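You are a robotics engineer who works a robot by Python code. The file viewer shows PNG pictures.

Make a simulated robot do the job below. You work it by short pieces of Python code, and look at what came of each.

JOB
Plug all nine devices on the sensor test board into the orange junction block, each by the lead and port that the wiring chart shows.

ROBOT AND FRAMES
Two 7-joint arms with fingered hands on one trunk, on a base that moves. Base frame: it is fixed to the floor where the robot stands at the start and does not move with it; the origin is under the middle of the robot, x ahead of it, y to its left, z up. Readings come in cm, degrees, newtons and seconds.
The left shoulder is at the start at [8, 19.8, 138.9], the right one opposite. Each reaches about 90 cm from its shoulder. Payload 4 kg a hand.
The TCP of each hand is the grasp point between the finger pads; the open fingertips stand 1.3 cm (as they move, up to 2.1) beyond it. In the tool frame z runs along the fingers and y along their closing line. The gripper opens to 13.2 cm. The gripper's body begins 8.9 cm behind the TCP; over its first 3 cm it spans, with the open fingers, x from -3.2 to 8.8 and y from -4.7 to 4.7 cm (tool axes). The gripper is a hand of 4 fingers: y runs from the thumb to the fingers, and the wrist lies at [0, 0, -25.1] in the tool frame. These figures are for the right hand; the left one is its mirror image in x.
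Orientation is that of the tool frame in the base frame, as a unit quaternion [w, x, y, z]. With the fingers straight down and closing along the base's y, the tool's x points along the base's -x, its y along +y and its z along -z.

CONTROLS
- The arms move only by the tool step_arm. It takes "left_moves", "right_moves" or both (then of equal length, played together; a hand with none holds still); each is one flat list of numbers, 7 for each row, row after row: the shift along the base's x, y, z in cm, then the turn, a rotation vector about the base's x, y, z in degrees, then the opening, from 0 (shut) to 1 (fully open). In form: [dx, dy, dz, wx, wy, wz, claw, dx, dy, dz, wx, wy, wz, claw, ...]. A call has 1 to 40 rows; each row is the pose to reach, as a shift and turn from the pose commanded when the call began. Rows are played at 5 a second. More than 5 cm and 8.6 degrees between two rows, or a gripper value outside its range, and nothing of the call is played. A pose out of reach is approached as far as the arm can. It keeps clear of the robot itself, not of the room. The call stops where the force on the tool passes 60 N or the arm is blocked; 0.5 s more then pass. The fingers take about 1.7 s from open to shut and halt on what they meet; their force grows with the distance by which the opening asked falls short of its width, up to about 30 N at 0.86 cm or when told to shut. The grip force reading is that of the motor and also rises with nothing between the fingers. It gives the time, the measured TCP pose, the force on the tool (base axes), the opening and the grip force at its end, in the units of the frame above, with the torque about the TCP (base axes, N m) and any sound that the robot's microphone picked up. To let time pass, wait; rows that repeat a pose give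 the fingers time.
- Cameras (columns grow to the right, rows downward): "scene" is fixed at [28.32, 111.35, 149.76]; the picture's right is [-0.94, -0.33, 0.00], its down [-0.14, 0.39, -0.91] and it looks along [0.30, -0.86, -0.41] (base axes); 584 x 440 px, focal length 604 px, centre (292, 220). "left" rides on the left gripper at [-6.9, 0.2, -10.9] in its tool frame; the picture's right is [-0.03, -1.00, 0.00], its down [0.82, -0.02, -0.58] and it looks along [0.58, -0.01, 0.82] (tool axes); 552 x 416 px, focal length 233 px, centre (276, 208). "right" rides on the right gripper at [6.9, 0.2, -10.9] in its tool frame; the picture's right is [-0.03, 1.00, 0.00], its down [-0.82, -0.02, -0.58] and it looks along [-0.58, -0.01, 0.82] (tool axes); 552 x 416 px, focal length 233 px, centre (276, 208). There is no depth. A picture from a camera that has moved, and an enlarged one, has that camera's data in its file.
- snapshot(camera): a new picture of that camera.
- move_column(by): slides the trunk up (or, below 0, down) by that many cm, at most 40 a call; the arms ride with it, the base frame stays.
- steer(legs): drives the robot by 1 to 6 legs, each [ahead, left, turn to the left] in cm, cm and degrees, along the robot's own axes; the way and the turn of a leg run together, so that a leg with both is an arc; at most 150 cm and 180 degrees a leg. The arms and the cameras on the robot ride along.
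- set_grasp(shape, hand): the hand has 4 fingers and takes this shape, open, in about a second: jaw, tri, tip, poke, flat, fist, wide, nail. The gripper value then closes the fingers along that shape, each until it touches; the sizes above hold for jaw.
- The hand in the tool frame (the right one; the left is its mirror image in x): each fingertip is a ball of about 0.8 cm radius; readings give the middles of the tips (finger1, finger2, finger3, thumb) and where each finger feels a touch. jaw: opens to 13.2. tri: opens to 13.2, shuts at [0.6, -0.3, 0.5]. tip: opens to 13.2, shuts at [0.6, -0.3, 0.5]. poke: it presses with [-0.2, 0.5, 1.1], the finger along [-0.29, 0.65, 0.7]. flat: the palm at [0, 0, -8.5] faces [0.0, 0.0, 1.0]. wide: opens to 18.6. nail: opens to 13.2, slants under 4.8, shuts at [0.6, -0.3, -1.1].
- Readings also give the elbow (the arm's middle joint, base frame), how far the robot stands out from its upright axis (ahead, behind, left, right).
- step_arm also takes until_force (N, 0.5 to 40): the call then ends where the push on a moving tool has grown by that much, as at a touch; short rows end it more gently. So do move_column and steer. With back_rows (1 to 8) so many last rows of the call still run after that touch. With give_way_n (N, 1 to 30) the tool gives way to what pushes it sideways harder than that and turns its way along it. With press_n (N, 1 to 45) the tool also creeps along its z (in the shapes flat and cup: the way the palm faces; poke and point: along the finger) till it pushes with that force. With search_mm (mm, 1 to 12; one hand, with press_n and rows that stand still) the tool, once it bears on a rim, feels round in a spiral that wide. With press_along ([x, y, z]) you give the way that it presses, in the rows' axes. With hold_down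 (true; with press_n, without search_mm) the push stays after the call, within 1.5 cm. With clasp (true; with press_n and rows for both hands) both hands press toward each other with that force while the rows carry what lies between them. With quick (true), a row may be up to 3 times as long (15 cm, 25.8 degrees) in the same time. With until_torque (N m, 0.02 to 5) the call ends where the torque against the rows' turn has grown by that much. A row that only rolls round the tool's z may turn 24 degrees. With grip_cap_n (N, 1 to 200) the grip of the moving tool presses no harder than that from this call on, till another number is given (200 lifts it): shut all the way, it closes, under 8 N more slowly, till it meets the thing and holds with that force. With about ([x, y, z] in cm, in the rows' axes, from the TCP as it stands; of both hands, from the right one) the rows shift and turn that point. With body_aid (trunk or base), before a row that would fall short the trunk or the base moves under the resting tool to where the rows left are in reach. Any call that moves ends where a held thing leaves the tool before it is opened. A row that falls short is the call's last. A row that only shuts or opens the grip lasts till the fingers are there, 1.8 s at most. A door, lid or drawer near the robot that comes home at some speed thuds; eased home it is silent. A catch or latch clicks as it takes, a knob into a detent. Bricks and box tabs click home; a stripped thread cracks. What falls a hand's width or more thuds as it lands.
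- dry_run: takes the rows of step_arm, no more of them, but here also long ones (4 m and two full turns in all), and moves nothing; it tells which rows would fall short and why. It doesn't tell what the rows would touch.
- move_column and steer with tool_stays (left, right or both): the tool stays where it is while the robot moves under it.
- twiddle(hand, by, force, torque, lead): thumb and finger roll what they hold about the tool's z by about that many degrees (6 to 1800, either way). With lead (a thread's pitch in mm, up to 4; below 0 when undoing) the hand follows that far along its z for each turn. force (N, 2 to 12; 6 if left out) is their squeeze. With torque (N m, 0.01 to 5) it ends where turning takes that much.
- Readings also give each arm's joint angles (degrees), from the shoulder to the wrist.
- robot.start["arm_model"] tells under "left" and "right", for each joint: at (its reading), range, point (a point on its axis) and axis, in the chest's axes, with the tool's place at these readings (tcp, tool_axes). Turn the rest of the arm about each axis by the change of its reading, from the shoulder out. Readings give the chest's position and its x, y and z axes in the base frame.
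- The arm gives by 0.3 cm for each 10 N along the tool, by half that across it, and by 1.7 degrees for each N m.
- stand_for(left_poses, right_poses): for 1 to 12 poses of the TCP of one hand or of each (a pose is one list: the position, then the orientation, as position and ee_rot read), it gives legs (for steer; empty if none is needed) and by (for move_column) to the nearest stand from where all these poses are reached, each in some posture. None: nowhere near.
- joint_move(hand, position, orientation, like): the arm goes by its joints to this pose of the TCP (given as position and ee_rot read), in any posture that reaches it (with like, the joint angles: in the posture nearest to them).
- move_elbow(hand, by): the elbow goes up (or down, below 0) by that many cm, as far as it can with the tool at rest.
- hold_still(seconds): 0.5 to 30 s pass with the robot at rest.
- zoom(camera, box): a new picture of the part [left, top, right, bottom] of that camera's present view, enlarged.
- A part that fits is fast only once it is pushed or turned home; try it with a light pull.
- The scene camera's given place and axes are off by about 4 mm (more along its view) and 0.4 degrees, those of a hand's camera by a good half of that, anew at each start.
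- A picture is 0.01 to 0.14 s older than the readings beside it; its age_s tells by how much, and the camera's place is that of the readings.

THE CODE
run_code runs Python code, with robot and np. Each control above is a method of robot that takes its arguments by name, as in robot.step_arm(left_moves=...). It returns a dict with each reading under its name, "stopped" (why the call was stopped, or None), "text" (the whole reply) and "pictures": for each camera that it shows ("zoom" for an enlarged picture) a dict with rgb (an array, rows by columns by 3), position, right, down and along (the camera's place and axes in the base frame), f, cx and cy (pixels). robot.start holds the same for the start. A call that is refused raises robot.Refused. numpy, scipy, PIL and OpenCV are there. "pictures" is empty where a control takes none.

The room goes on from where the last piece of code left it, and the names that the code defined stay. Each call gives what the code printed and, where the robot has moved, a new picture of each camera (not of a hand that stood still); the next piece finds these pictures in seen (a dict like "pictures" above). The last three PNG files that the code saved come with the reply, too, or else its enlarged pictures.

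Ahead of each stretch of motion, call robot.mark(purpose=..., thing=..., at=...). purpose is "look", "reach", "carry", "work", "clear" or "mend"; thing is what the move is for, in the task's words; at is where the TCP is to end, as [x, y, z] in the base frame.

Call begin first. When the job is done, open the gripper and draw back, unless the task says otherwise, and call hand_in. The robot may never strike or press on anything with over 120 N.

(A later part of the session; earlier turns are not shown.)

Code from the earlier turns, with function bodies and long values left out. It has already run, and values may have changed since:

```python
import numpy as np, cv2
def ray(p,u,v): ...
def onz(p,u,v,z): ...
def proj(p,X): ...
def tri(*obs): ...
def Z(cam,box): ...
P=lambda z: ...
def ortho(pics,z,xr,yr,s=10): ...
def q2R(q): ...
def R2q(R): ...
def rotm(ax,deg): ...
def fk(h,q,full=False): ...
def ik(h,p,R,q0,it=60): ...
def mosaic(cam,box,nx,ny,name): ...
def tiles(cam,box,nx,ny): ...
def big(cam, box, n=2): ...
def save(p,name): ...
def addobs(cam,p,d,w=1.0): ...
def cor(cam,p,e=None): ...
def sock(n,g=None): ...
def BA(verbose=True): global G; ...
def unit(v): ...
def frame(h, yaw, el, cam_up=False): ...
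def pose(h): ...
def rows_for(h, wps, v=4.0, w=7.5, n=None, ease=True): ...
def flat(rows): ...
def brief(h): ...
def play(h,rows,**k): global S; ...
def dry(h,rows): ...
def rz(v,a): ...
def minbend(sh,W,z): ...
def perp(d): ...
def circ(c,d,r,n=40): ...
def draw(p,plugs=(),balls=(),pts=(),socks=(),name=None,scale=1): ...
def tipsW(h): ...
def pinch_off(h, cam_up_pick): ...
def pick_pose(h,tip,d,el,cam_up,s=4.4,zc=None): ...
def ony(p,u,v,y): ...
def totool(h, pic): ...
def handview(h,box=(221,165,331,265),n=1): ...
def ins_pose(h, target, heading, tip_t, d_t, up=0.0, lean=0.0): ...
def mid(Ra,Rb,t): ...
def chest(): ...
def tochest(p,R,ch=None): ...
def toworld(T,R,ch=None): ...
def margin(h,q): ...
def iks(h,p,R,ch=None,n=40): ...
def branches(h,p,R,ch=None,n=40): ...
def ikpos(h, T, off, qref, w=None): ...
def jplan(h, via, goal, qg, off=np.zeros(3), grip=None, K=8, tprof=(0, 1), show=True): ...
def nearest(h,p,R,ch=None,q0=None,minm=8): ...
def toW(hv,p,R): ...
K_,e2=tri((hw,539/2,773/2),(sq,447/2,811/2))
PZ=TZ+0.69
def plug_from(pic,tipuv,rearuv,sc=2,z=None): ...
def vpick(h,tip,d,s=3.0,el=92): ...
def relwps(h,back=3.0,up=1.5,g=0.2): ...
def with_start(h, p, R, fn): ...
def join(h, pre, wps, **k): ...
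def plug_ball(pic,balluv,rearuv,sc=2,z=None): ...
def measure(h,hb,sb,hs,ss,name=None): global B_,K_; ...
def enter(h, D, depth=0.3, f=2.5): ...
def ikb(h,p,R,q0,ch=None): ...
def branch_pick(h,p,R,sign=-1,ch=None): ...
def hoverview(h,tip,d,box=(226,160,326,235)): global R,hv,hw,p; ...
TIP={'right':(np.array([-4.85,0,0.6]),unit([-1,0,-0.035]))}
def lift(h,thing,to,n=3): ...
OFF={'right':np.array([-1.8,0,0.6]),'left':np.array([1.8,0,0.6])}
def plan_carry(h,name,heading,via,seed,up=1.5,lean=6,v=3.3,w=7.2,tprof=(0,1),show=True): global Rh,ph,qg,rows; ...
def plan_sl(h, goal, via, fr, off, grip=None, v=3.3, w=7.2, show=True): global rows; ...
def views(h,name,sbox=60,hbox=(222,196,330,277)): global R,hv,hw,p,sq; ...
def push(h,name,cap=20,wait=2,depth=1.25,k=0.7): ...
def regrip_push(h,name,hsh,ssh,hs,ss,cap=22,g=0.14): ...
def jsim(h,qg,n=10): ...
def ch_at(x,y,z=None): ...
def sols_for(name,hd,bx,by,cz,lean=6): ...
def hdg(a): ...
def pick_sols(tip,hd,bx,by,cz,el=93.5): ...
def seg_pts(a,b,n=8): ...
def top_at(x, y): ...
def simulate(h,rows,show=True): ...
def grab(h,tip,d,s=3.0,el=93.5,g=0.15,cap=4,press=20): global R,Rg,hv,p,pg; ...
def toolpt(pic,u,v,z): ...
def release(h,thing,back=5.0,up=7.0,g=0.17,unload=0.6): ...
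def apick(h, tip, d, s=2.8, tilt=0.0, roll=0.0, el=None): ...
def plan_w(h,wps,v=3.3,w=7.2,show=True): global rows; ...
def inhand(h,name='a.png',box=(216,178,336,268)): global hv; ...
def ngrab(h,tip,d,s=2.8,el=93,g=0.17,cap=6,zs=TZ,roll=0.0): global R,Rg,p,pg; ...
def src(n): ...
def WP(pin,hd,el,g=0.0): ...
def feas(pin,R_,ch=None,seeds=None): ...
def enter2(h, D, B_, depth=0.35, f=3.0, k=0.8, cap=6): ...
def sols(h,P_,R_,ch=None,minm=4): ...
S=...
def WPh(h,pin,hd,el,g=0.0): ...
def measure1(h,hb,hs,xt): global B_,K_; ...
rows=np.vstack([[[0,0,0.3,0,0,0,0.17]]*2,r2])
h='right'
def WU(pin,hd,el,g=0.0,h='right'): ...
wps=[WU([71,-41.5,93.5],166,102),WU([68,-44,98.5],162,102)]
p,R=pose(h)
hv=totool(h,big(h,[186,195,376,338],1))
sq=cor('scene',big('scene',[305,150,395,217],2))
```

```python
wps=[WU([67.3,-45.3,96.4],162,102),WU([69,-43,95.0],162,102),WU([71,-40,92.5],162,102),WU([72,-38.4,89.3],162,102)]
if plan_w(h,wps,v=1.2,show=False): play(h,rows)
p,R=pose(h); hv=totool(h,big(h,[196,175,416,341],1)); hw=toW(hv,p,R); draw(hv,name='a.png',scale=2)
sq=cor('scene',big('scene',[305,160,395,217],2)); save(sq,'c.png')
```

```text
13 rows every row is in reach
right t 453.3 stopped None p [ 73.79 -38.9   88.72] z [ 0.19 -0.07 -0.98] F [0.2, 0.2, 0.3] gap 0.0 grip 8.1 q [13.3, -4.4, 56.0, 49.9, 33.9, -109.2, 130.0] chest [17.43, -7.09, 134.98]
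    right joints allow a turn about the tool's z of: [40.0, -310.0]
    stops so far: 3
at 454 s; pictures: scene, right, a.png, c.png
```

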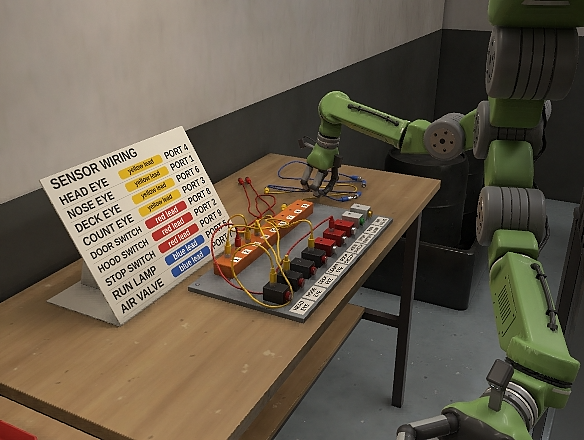

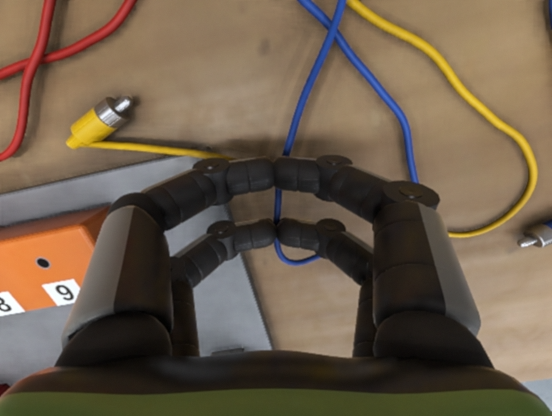

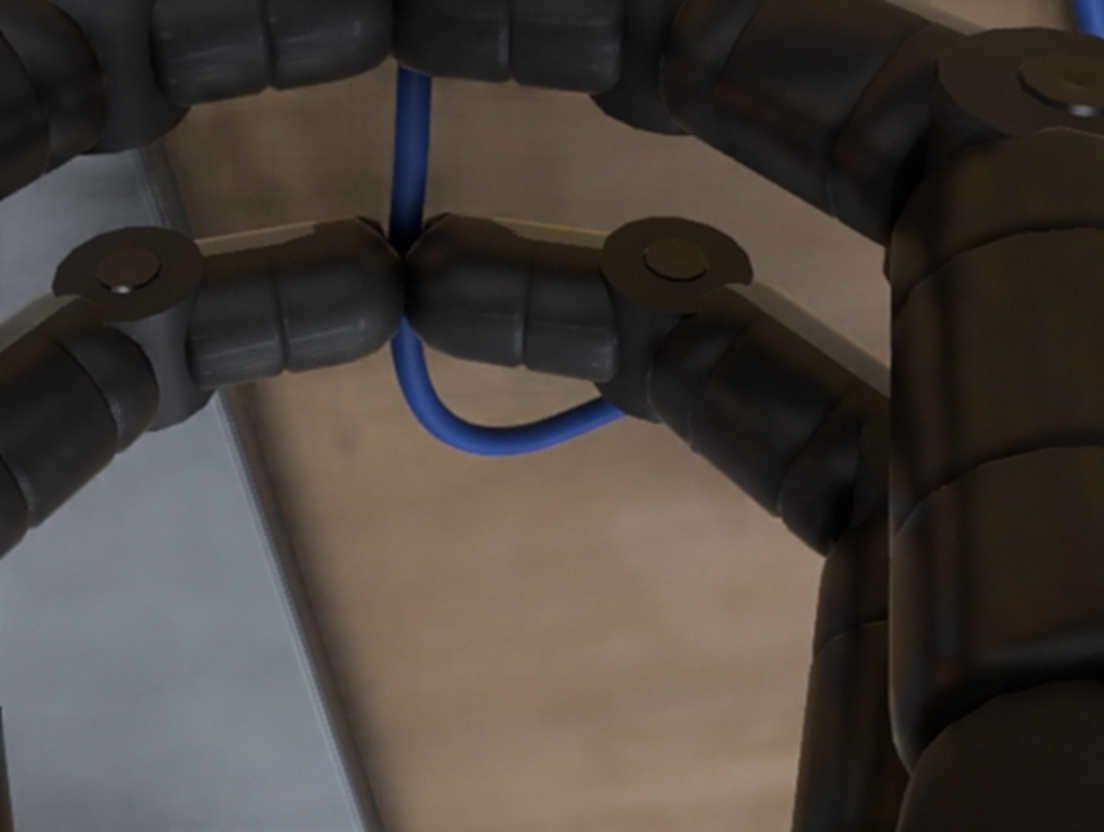

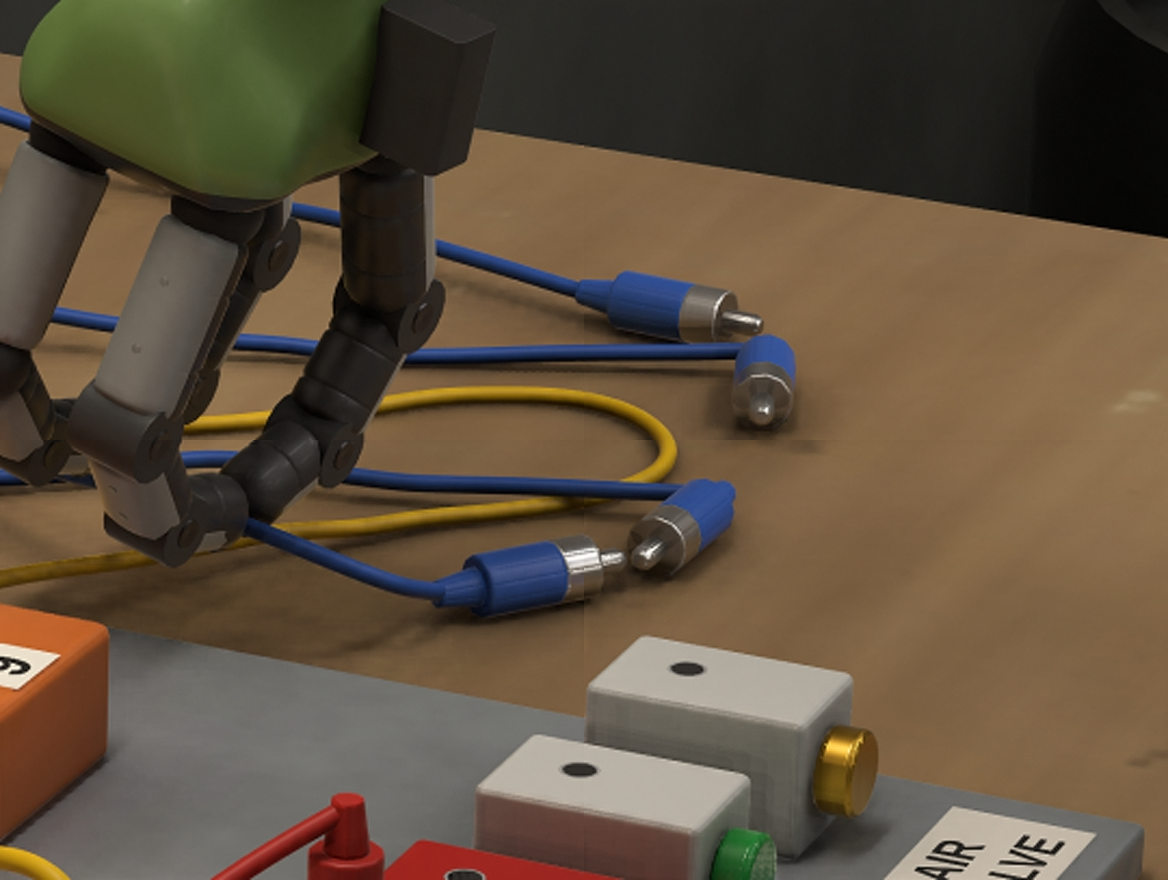

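```python
tB=onz(sq,615,559,PZ); rB=onz(sq,440,592,PZ); dB=unit(tB-rB); print(tB,rB,np.linalg.norm(tB-rB),np.degrees(np.arctan2(dB[1],dB[0])))
tB=(tB+rB)/2+dB*2.5; pg,Rg=apick(h,tB,dB,2.85,el=93)
robot.mark(purpose='reach',thing='blue lead plug (for port 5)',at=list(map(float,pg)))
r2=rows_for(h,[(p+[-0.8,-0.4,1.8],mid(R,Rg,0.15),0.17),(pg+[0,0,3.4],Rg,0.17)],v=2,w=7.8); r2[:,6]=0.17
rows=np.vstack([[[0,0,0,0,0,0,0.17]]*1,r2]); simulate(h,rows)
play(h,rows); hoverview(h,tB,dB,box=(206,140,346,245))
sq=cor('scene',big('scene',[305,160,395,217],2)); save(sq,'c.png')
```

```text
[ 64.75 -43.93  86.67] [ 67.81 -40.79  86.67] 4.380350741054409 -134.25664467937727
3 [ 73.  -39.3  90.5] wrist [ 69. -38. 115.] elb [ 39. -30. 111.] [  15   -4   58   50   38 -115  122] 
6 [ 71.  -40.   90.4] wrist [ 68. -40. 115.] elb [ 39. -31. 111.] [  18   -5   58   51   44 -121  101] 
9 [ 68.8 -40.6  89.7] wrist [ 67. -41. 115.] elb [ 38. -31. 111.] [  19   -5   56   53   48 -127   80] 
11 [ 67.8 -40.8  89.1] wrist [ 67. -42. 114.] elb [ 38. -31. 110.] [  20   -5   55   53   49 -129   71] 
right t 457.6 stopped None p [ 68.05 -40.9   88.96] z [ 0.03  0.04 -1.  ] F [0.4, -0.1, 0.2] gap 2.1 grip 0.0 q [19.8, -5.6, 57.0, 51.7, 48.3, -127.5, 70.3] chest [17.42, -7.11, 134.98]
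    right joints allow a turn about the tool's z of: [110.0, -250.0]
    stops so far: 3
at 458 s; pictures: scene, right, a.png, c.png
```

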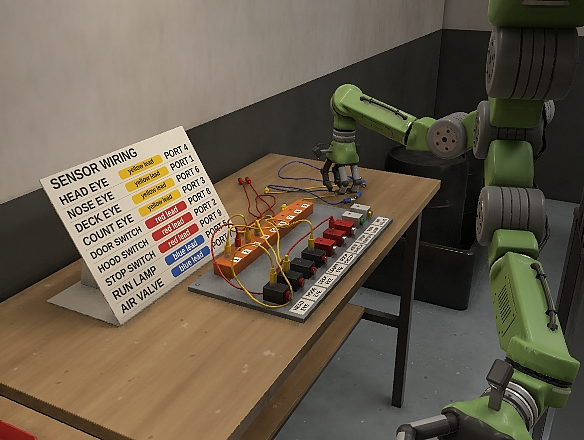

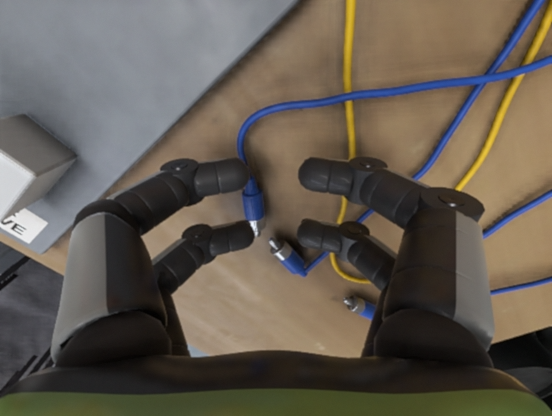

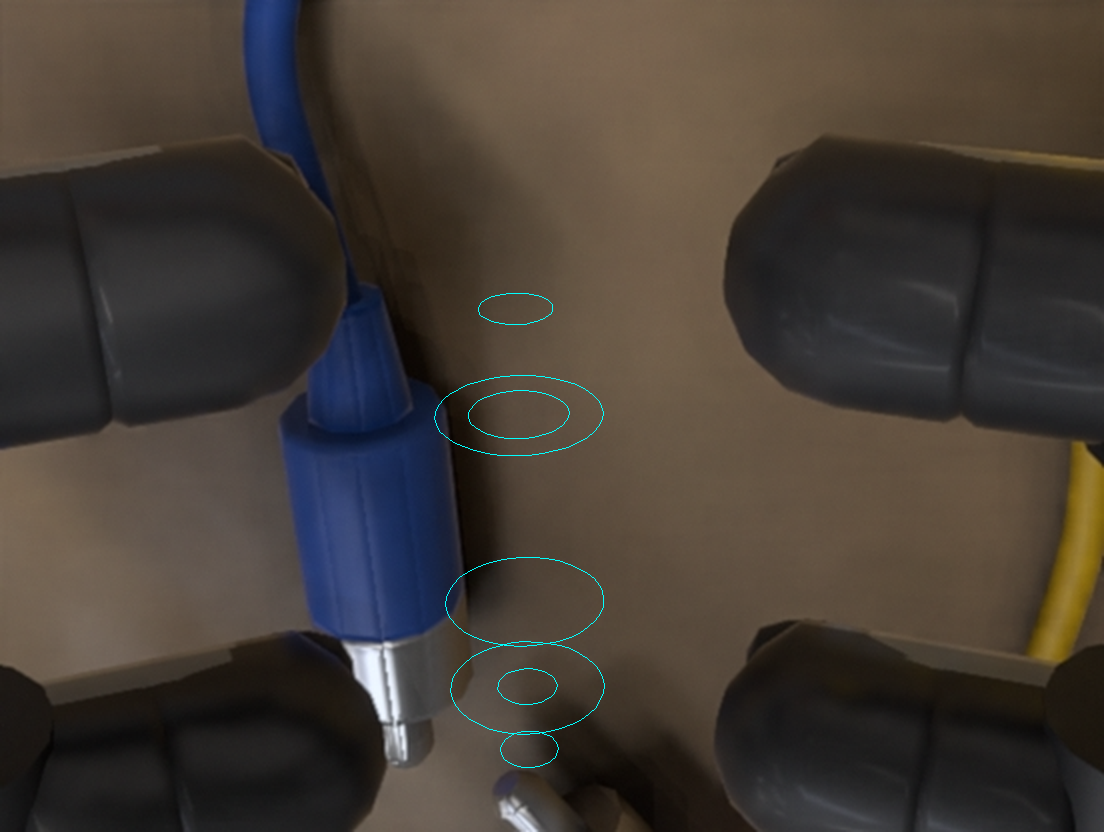

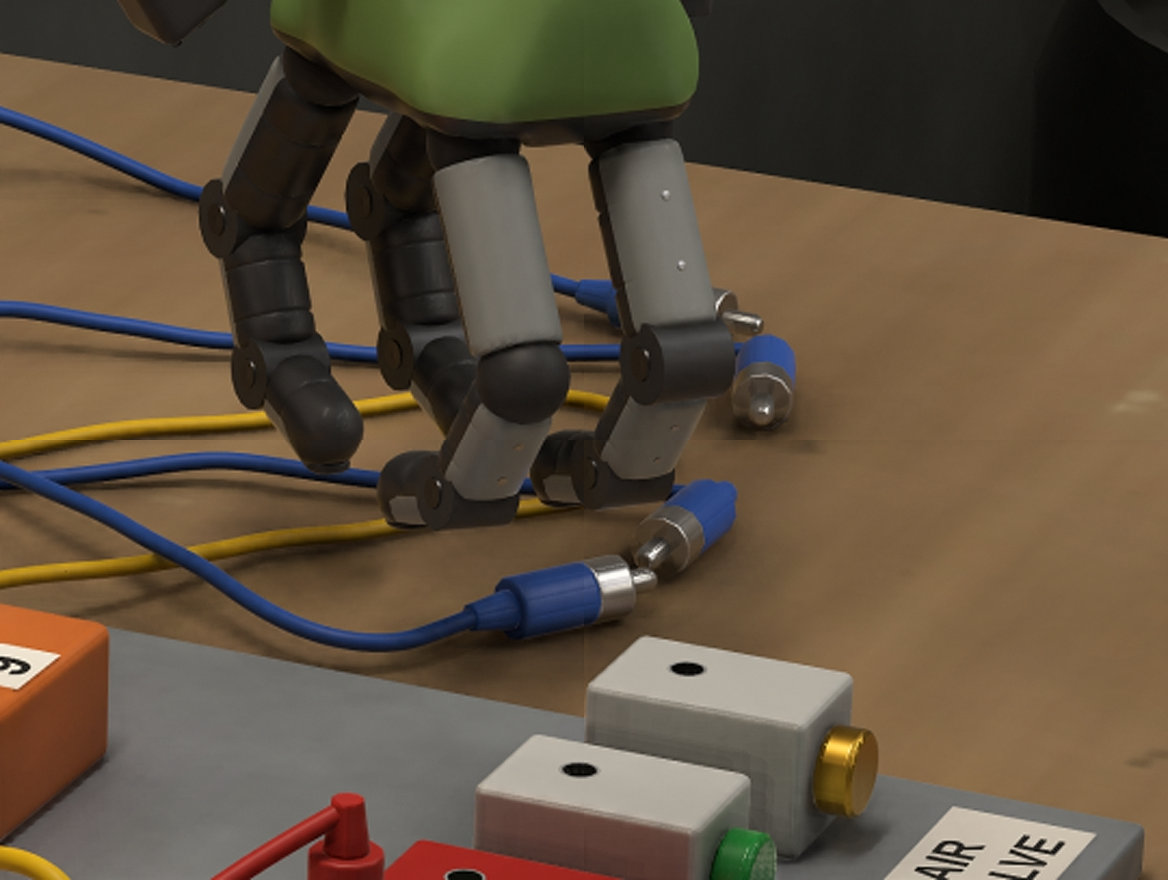

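```python
tB,dB=plug_ball(hw,(408,743),(348,298))
ok=ngrab(h,tB,dB,s=2.85,el=93,g=0.15); print(ok)
if ok: lift(h,'blue lead plug to port 5',5)
sq=cor('scene',big('scene',[325,170,385,215],1)); draw(sq,name='b.png',scale=2)
```

```text
len 4.81 tip [ 63.81 -43.3   86.67] heading -131.6
right t 458.7 stopped None p [ 67.02 -39.78  86.1 ] z [ 0.03  0.04 -1.  ] F [-0.3, -0.4, 0.8] gap 2.12 grip 0.1 q [18.8, -7.8, 54.1, 53.7, 45.6, -123.0, 65.9] chest [17.45, -7.12, 134.98]
    right joints allow a turn about the tool's z of: [110.0, -250.0]
    stops so far: 3
right t 461.4 stopped None p [ 66.79 -39.79  85.74] z [ 0.03  0.04 -1.  ] F [0.4, 1.1, 3.3] gap 0.39 grip 5.7 q [18.8, -7.7, 53.6, 53.8, 45.0, -122.2, 65.3] chest [17.39, -7.08, 134.98]
    right_touch: [-, [-1.86, 0.84, -1.03], [-1.77, -0.83, -1.12], [1.4, -0.43, -0.32]]
    right joints allow a turn about the tool's z of: [110.0, -240.0]
    stops so far: 3
at [-0.14 -0.01  0.04] [[1.84, 0.54, -1.0], [-1.82, 1.14, -1.18], [-1.83, -1.33, -1.2], [1.91, -0.88, -1.03]]
True
right t 462.4 stopped None p [ 66.81 -39.77  88.24] z [ 0.03  0.04 -1.  ] F [-0.8, -0.3, -0.4] gap 0.38 grip 6.5 q [18.9, -9.1, 58.3, 53.6, 48.1, -127.2, 68.5] chest [17.39, -7.08, 134.97]
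    right_touch: [-, [-1.88, 0.69, -1.19], [-1.81, -0.77, -1.24], -]
    right joints allow a turn about the tool's z of: [110.0, -250.0]
    stops so far: 3
at 463 s; pictures: scene, right, a.png, b.png
```

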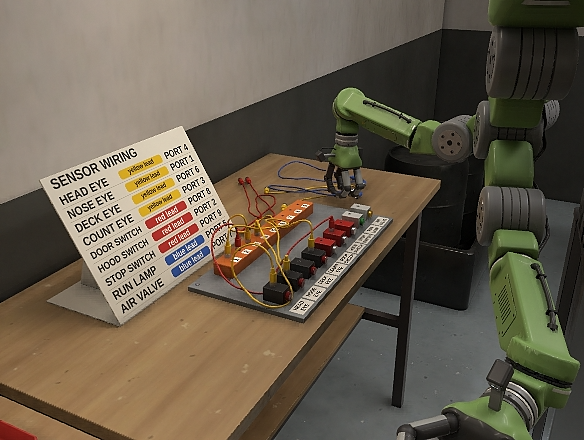

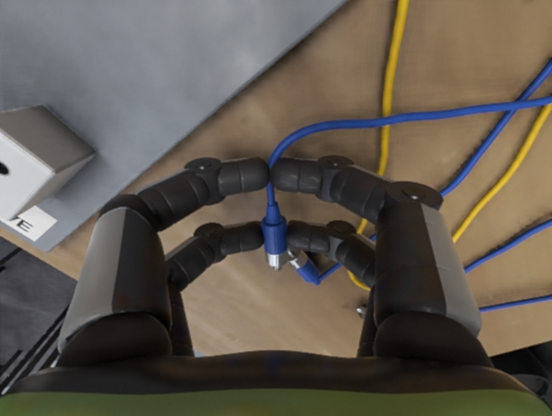

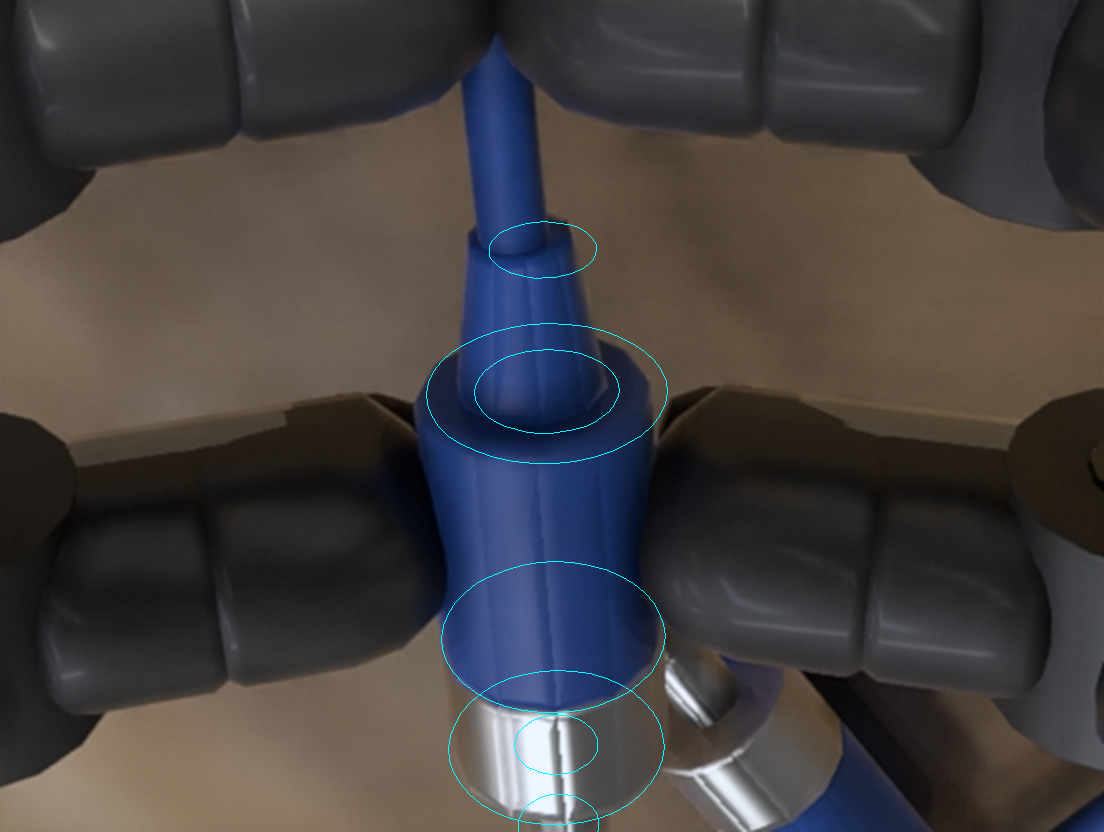

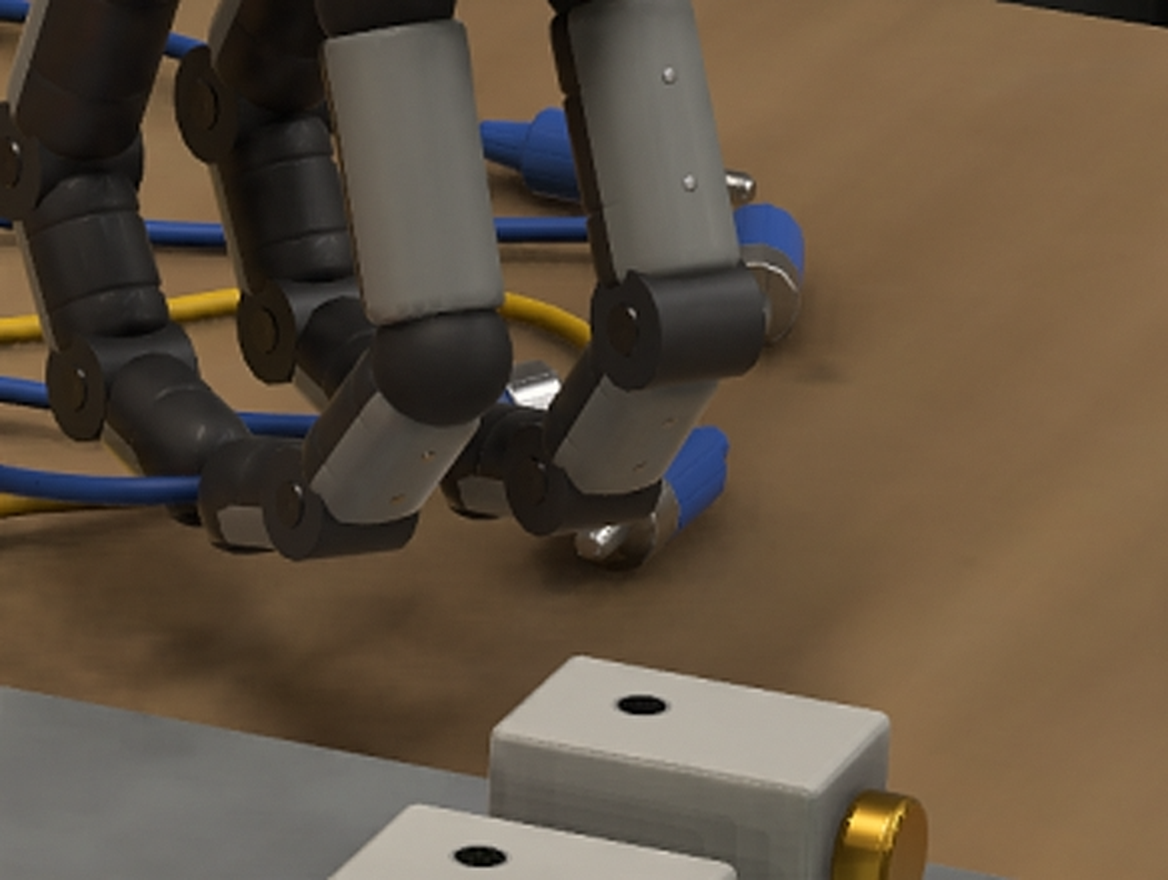

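```python
TIP[h]=(np.array([-4.6,0.04,-1.32]),unit([-0.997,0.03,-0.06]))
goal=ins_pose(h,sock(5),52,*TIP[h],up=4.0,lean=9.5); print(goal[0],goal[1][:,2])
wps=[WPh(h,[67,-39,96],49,78),WPh(h,[71.5,-26,103],51,42),WPh(h,[76.3,-11.5,102],52,10),(goal[0],goal[1],0.0)]
if plan_w(h,wps,v=3.2,w=7.2): play(h,rows)
views(h,5,sbox=80,hbox=(196,190,356,311))
```

```text
[78.17 -7.88 98.65] [ 0.61  0.78 -0.11]
3 [ 68.1 -37.8  94.7] wrist [ 65. -41. 119.] elb [ 37. -31. 112.] [  20  -12   68   53   61 -134   74] 
6 [ 70.5 -31.7 101. ] wrist [ 62. -41. 123.] elb [ 35. -31. 113.] [  22  -18   75   58   76 -129   75] 
9 [ 73.2 -23.2 103.6] wrist [ 61. -38. 119.] elb [ 33. -29. 111.] [  18  -23   69   67   82 -109   66] 
12 [ 76.1 -13.6 103.6] wrist [ 61. -32. 112.] elb [ 31. -28. 108.] [  9 -22  57  70  85 -81  48] 
15 [ 78.   -8.3 100.1] wrist [ 63. -28. 103.] elb [ 32. -27. 106.] [  2 -15  43  64  97 -64  26] 
16 [78.2 -7.9 98.7] wrist [ 63. -28. 101.] elb [ 32. -27. 105.] [  1 -13  40  62 100 -62  22] 
16 rows every row is in reach
right t 466.8 stopped None p [78.18 -7.99 98.7 ] z [ 0.62  0.78 -0.11] F [-0.1, 0.0, 0.3] gap 0.38 grip 5.9 q [1.0, -14.6, 42.8, 60.1, 100.5, -61.7, 20.7] chest [17.37, -7.11, 135.04]
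    right_touch: [-, [-1.89, 0.75, -1.27], [-1.81, -0.71, -1.19], -]
    right joints allow a turn about the tool's z of: [170.0, -200.0]
    stops so far: 3
at 467 s; pictures: scene, right, a.png, b.png
```

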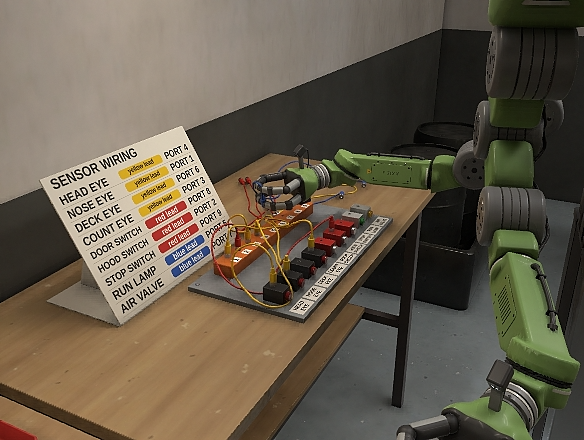

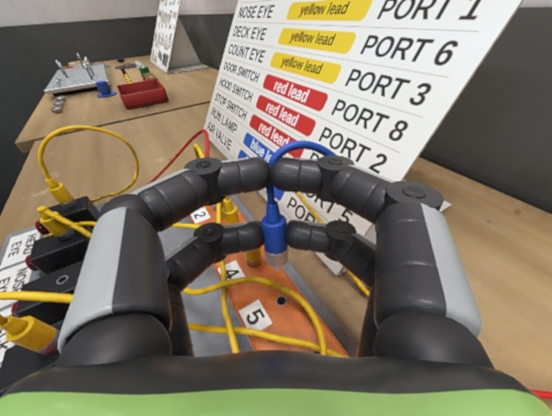

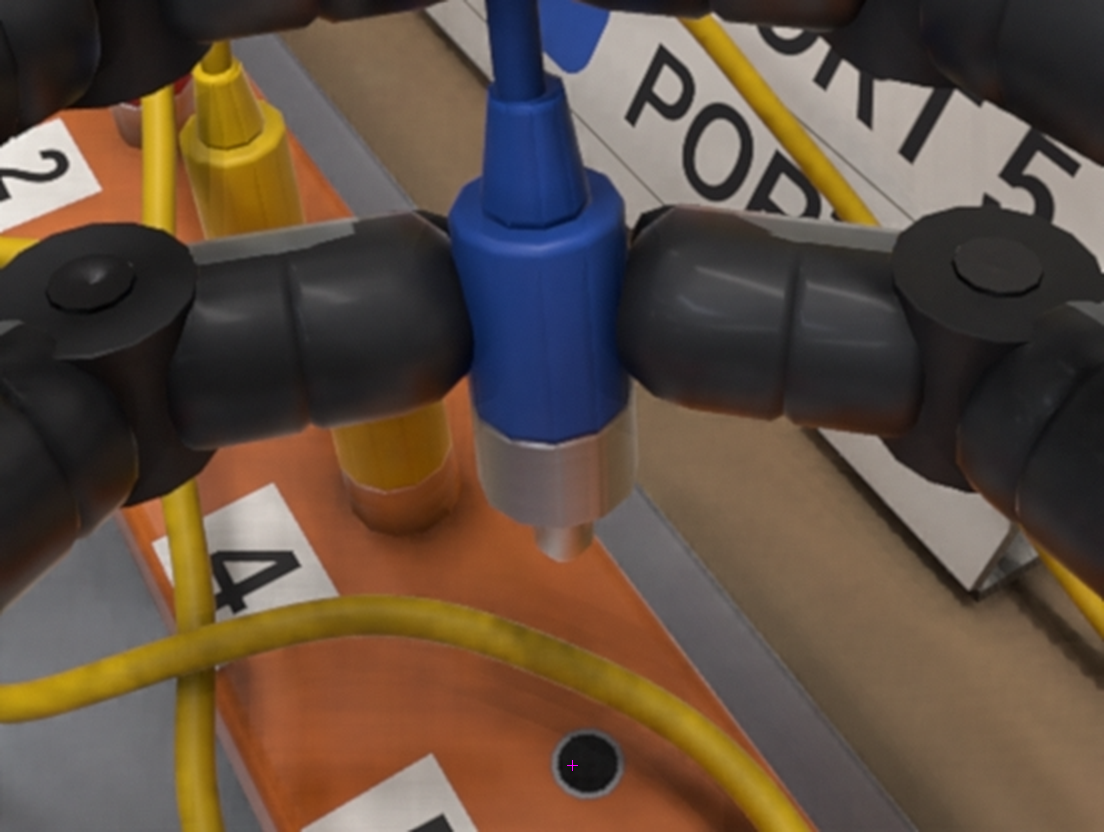

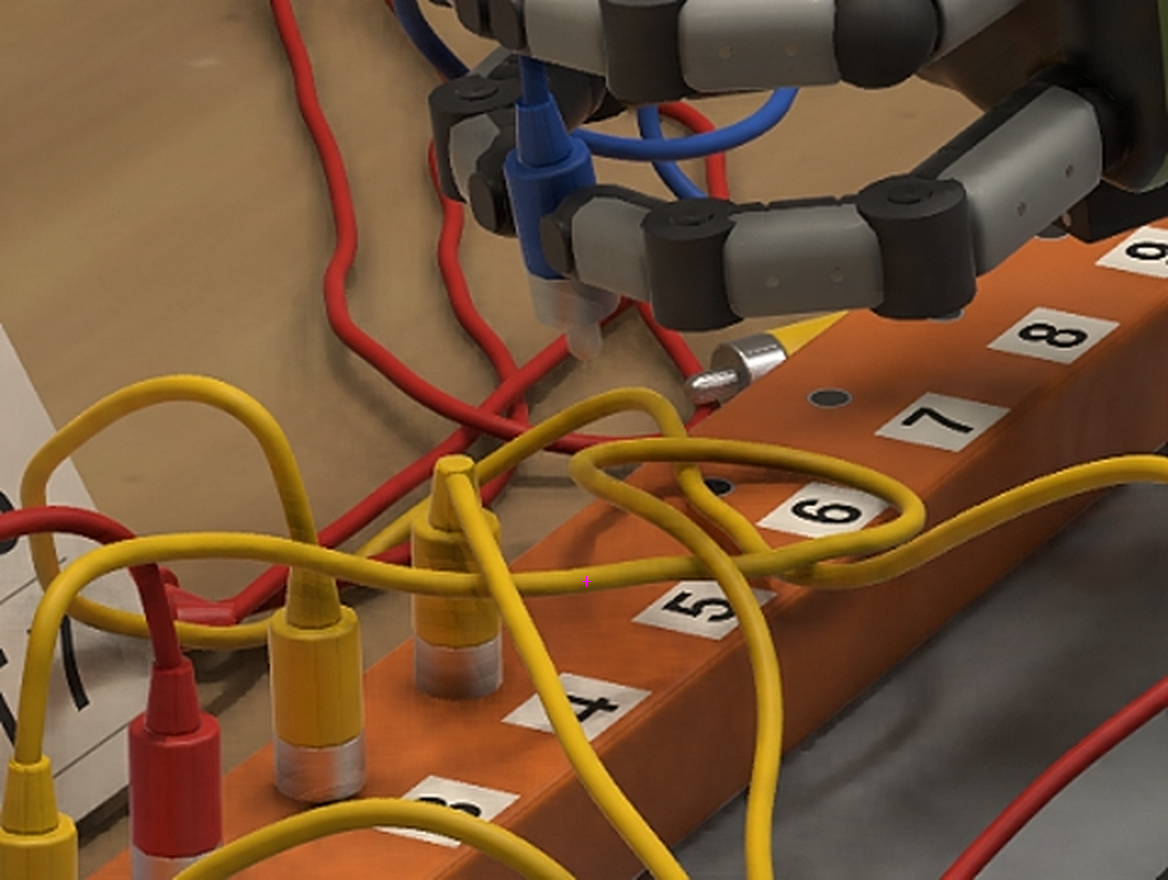

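```python
hvw=totool(h,Z(h,[186,250,366,386])); hww=toW(hvw,p,R); draw(hww,name='a.png',scale=2,pts=[sock(5),sock(6),sock(4)])
D=measure(h,(563,530),(585,342),(588,763),(587,582))
```

```text
ball [77.02 -9.26 94.44] [0.07, 0.07] tool [-4.42  0.01 -1.25] socket [77.08 -9.33 90.19] [0.06, 0.06] diff [ 0.05 -0.07 -4.25]
at 467 s; pictures: a.png
```

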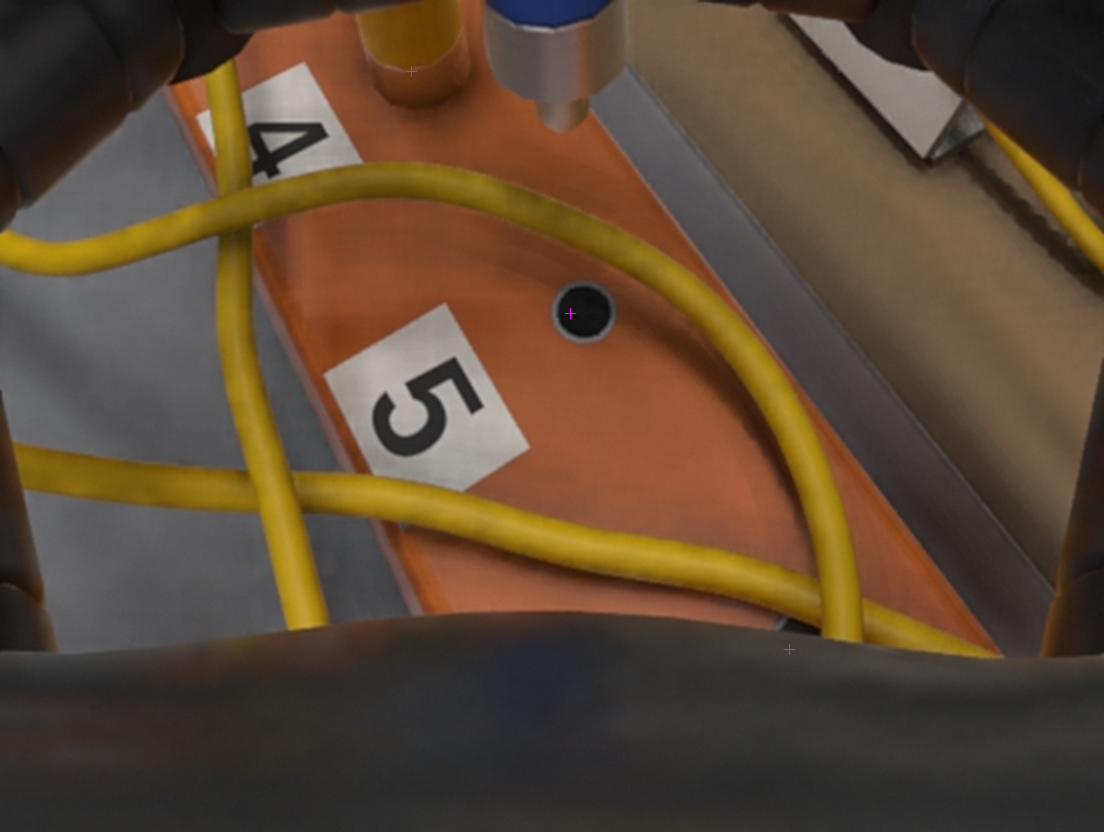

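```python
def match(pa,A,pb,Bp,sc=2,thr=0.12):
    Bp=np.array(Bp,float); t=np.linspace(0,len(Bp)-1,200); Bi=np.c_[np.interp(t,np.arange(len(Bp)),Bp[:,0]),np.interp(t,np.arange(len(Bp)),Bp[:,1])]
    for a in A:
        res=[tri((pa,a[0]/sc,a[1]/sc),(pb,b[0]/sc,b[1]/sc)) for b in Bi]; e=np.array([r_[1][0] for r_ in res])
        loc=[i for i in range(len(e)) if e[i]<thr and e[i]<=e[max(i-1,0)] and e[i]<=e[min(i+1,len(e)-1)]]
        print(a,[np.round(res[i][0],1).tolist() for i in loc][:3])
match(hww,[(60,258),(235,210),(400,180),(560,220),(700,300),(790,420),(835,560),(842,635)],sq,[(770,700),(745,600),(700,540),(640,505),(590,480),(580,465),(600,451),(700,448),(800,458),(870,475),(915,505)])
print('Y1'); match(hww,[(100,472),(380,497),(600,552),(780,590),(980,655)],sq,[(1000,510),(900,555),(830,577),(770,560),(720,515),(690,475),(672,420),(640,398),(560,425)])
```

```text
(60, 258) [[72.5, -5.3, 91.3], [72.5, -5.3, 91.4], [72.5, -7.1, 93.9]]
(235, 210) [[74.2, -6.8, 92.5], [74.1, -7.6, 93.7]]
(400, 180) [[75.8, -7.8, 92.6], [75.7, -8.1, 93.2]]
(560, 220) [[77.0, -9.1, 92.1], [77.0, -9.1, 92.1], [77.0, -9.1, 92.2]]
(700, 300) [[77.7, -10.6, 91.5], [77.7, -10.6, 91.6], [77.7, -10.6, 91.6]]
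(790, 420) [[77.9, -11.9, 90.7], [78.0, -11.9, 90.8], [78.0, -11.9, 90.8]]
(835, 560) [[77.5, -13.0, 89.9], [77.2, -13.2, 90.9]]
(842, 635) [[77.2, -13.5, 89.4], [76.8, -13.7, 90.8]]
Y1
(100, 472) [[71.8, -8.1, 91.8]]
(380, 497) [[74.0, -9.7, 90.8]]
(600, 552) [[75.5, -11.6, 90.6]]
(780, 590) [[76.7, -13.0, 90.6], [76.7, -13.0, 90.6]]
(980, 655) [[77.7, -14.7, 90.8]]
at 467 s; pictures: none, as the robot has not moved
```

```python
robot.mark(purpose='work',thing='push the blue plug into port 5',at=list(map(float,p+D+[0,0,-0.8])))
n_=np.array([0.82,0.57,0])
rw=[D*[1,1,0]-n_*a+[0,0,z] for a,z in ((0.7,-0.6),(1.3,-1.5),(1.3,-2.5),(1.15,-3.15),(0.7,-3.25),(0.25,-3.25),(0,-3.25))]
play(h,[[*r_,0,0,0,0] for r_ in rw],until_force=5)
views(h,5,hbox=(218,205,334,292))
```

```text
right t 469.9 stopped None p [78.26 -7.79 95.56] z [ 0.62  0.78 -0.1 ] F [-0.7, 0.1, 0.0] gap 0.38 grip 5.9 q [1.0, -11.5, 38.1, 56.9, 104.1, -61.2, 14.4] chest [17.37, -7.11, 135.04]
    right_touch: [-, [-1.92, 0.66, -1.13], [-1.86, -0.7, -1.16], -]
    right joints allow a turn about the tool's z of: [180.0, -190.0]
    stops so far: 3
at 471 s; pictures: scene, right, a.png, b.png
```

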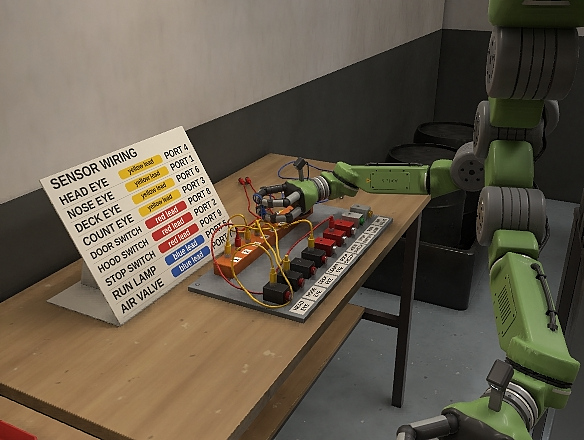

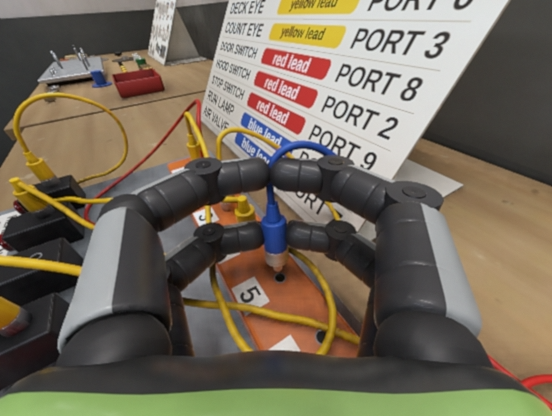

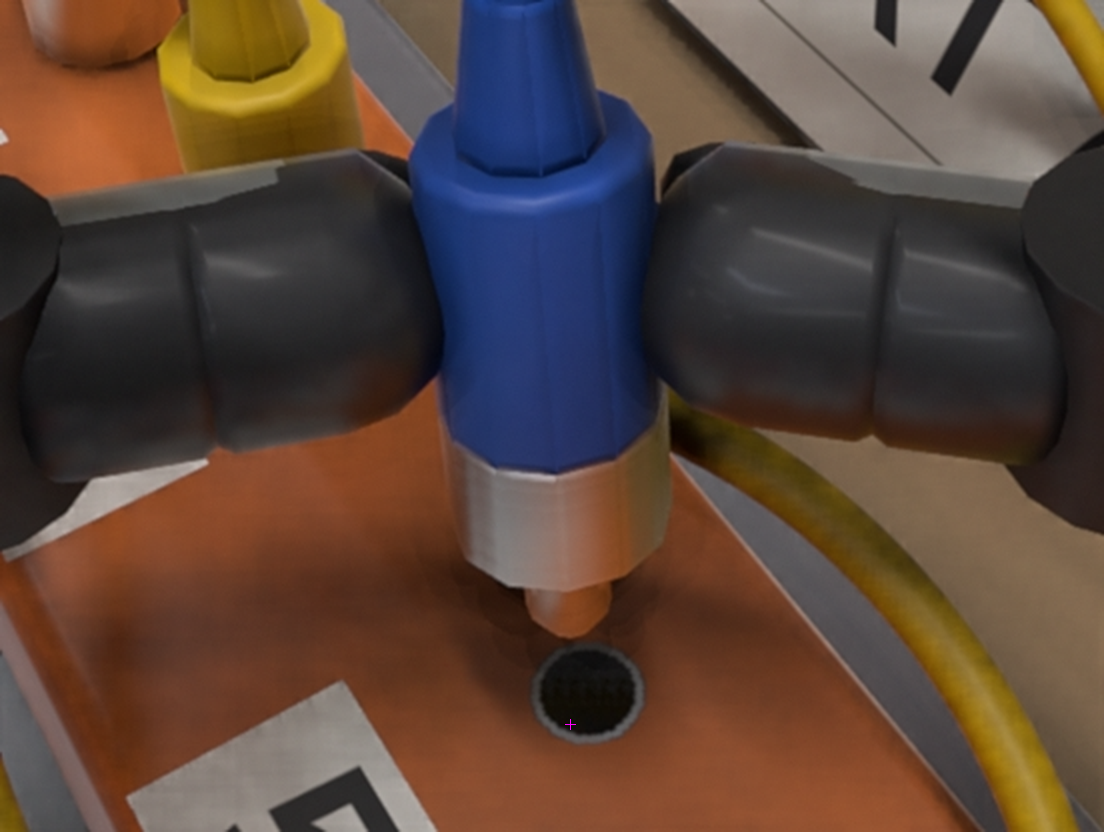

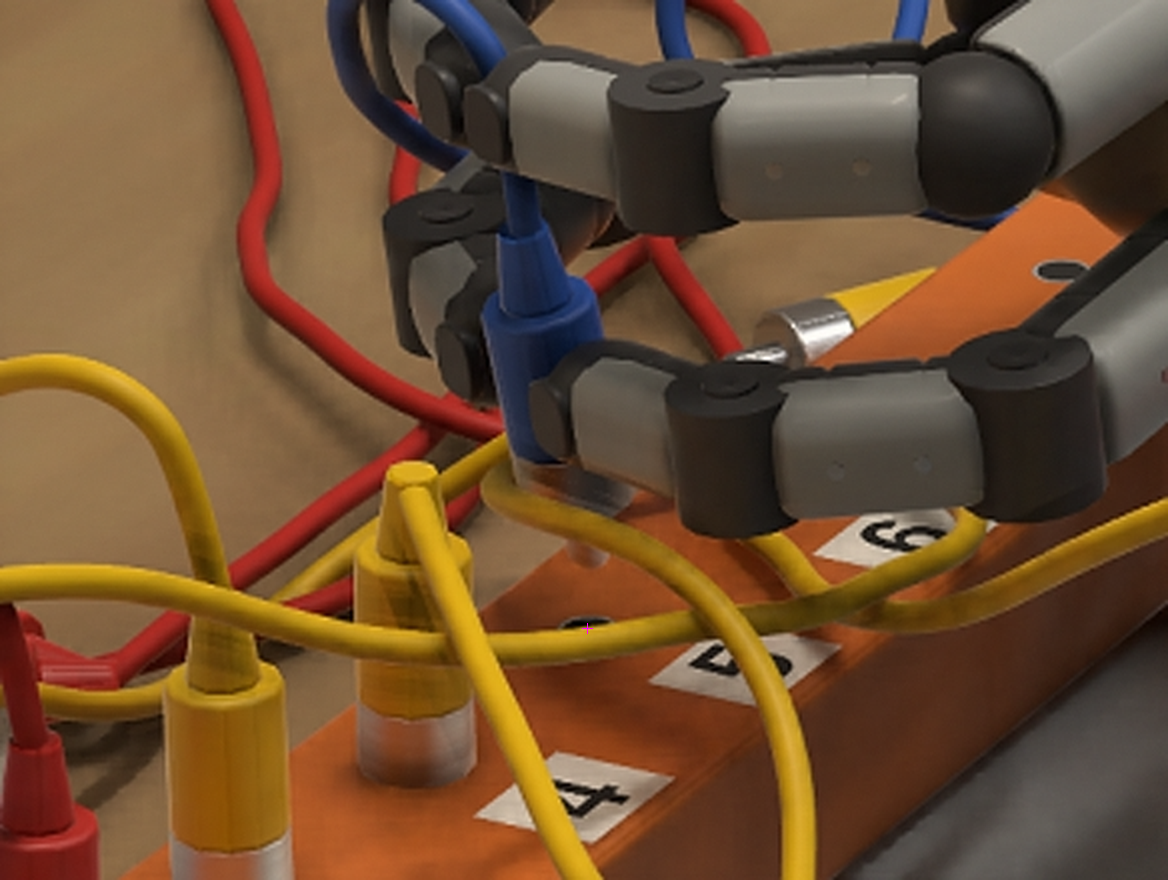

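```python
D=measure(h,(569,596),(588,548),(588,693),(587,628))
def seat(h,name,D,depth=0.35,straight=0.85,push_depth=1.35):
    enter(h,D,depth=depth,f=4.0)
    if np.linalg.norm(S[h+'_ft_force'])>3.5: print('!! contact at the mouth'); return False
    p0,R0=pose(h); c_=K_-(p0+R0@(OFF[h]+[0,0,-0.05])); c_[2]=0; c_=c_*straight; print('straighten',c_)
    if np.linalg.norm(c_)>0.3:
        play(h,[[c_[0]*a,c_[1]*a,-0.15*a,0,0,0,0] for a in (0.35,0.7,1.0)])
        if np.linalg.norm(S[h+'_ft_force'])>6: print('!! force while straightening'); return False
        return push(h,name,depth=push_depth,k=0.3)
    return push(h,name,depth=push_depth+0.15)
print(seat(h,5,D))
views(h,5,hbox=(218,205,334,292))
```

```text
ball [77.03 -9.14 91.38] [0.11, 0.11] tool [-4.34  0.   -1.39] socket [77.08 -9.2  90.28] [0.11, 0.11] diff [ 0.05 -0.06 -1.1 ]
right t 472.9 stopped None p [78.3  -7.97 94.45] z [ 0.62  0.78 -0.1 ] F [0.4, 1.0, 2.3] gap 0.37 grip 6.4 q [1.1, -9.8, 36.0, 55.3, 105.7, -61.4, 11.9] chest [17.32, -7.09, 135.04]
    right_touch: [-, [-1.9, 0.63, -1.17], [-1.88, -0.75, -1.22], -]
    right joints allow a turn about the tool's z of: [180.0, -190.0]
    stops so far: 3
straighten [-0.3  -0.19  0.  ]
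right t 473.9 stopped None p [78.01 -8.13 94.37] z [ 0.62  0.78 -0.1 ] F [0.2, 1.6, 3.2] gap 0.38 grip 5.9 q [1.4, -10.4, 36.2, 55.8, 105.8, -61.7, 12.0] chest [17.33, -7.08, 135.04]
    right_touch: [-, [-1.88, 0.58, -1.1], [-1.78, -0.74, -1.08], -]
    right joints allow a turn about the tool's z of: [180.0, -190.0]
    stops so far: 3
centre by [-0.08 -0.06  0.  ]
right t 475.7 stopped None p [78.09 -8.32 93.59] z [ 0.62  0.78 -0.1 ] F [0.3, -0.2, 11.0] gap 0.29 grip 20.2 q [1.5, -9.3, 34.7, 54.8, 107.1, -61.7, 10.0] chest [17.28, -7.06, 134.96]
    right_touch: [-, [-1.95, 0.53, -1.2], [-1.8, -0.72, -1.18], -]
    right joints allow a turn about the tool's z of: [180.0, -180.0]
    heard: snap
    stops so far: 3
moved [ 0.08 -0.19 -0.78] [[1.84, 0.51, -1.09], [-1.75, 1.14, -1.34], [-1.76, -1.26, -1.24], [1.77, -0.78, -1.16]]
True
at 476 s; pictures: scene, right, a.png, b.png
```

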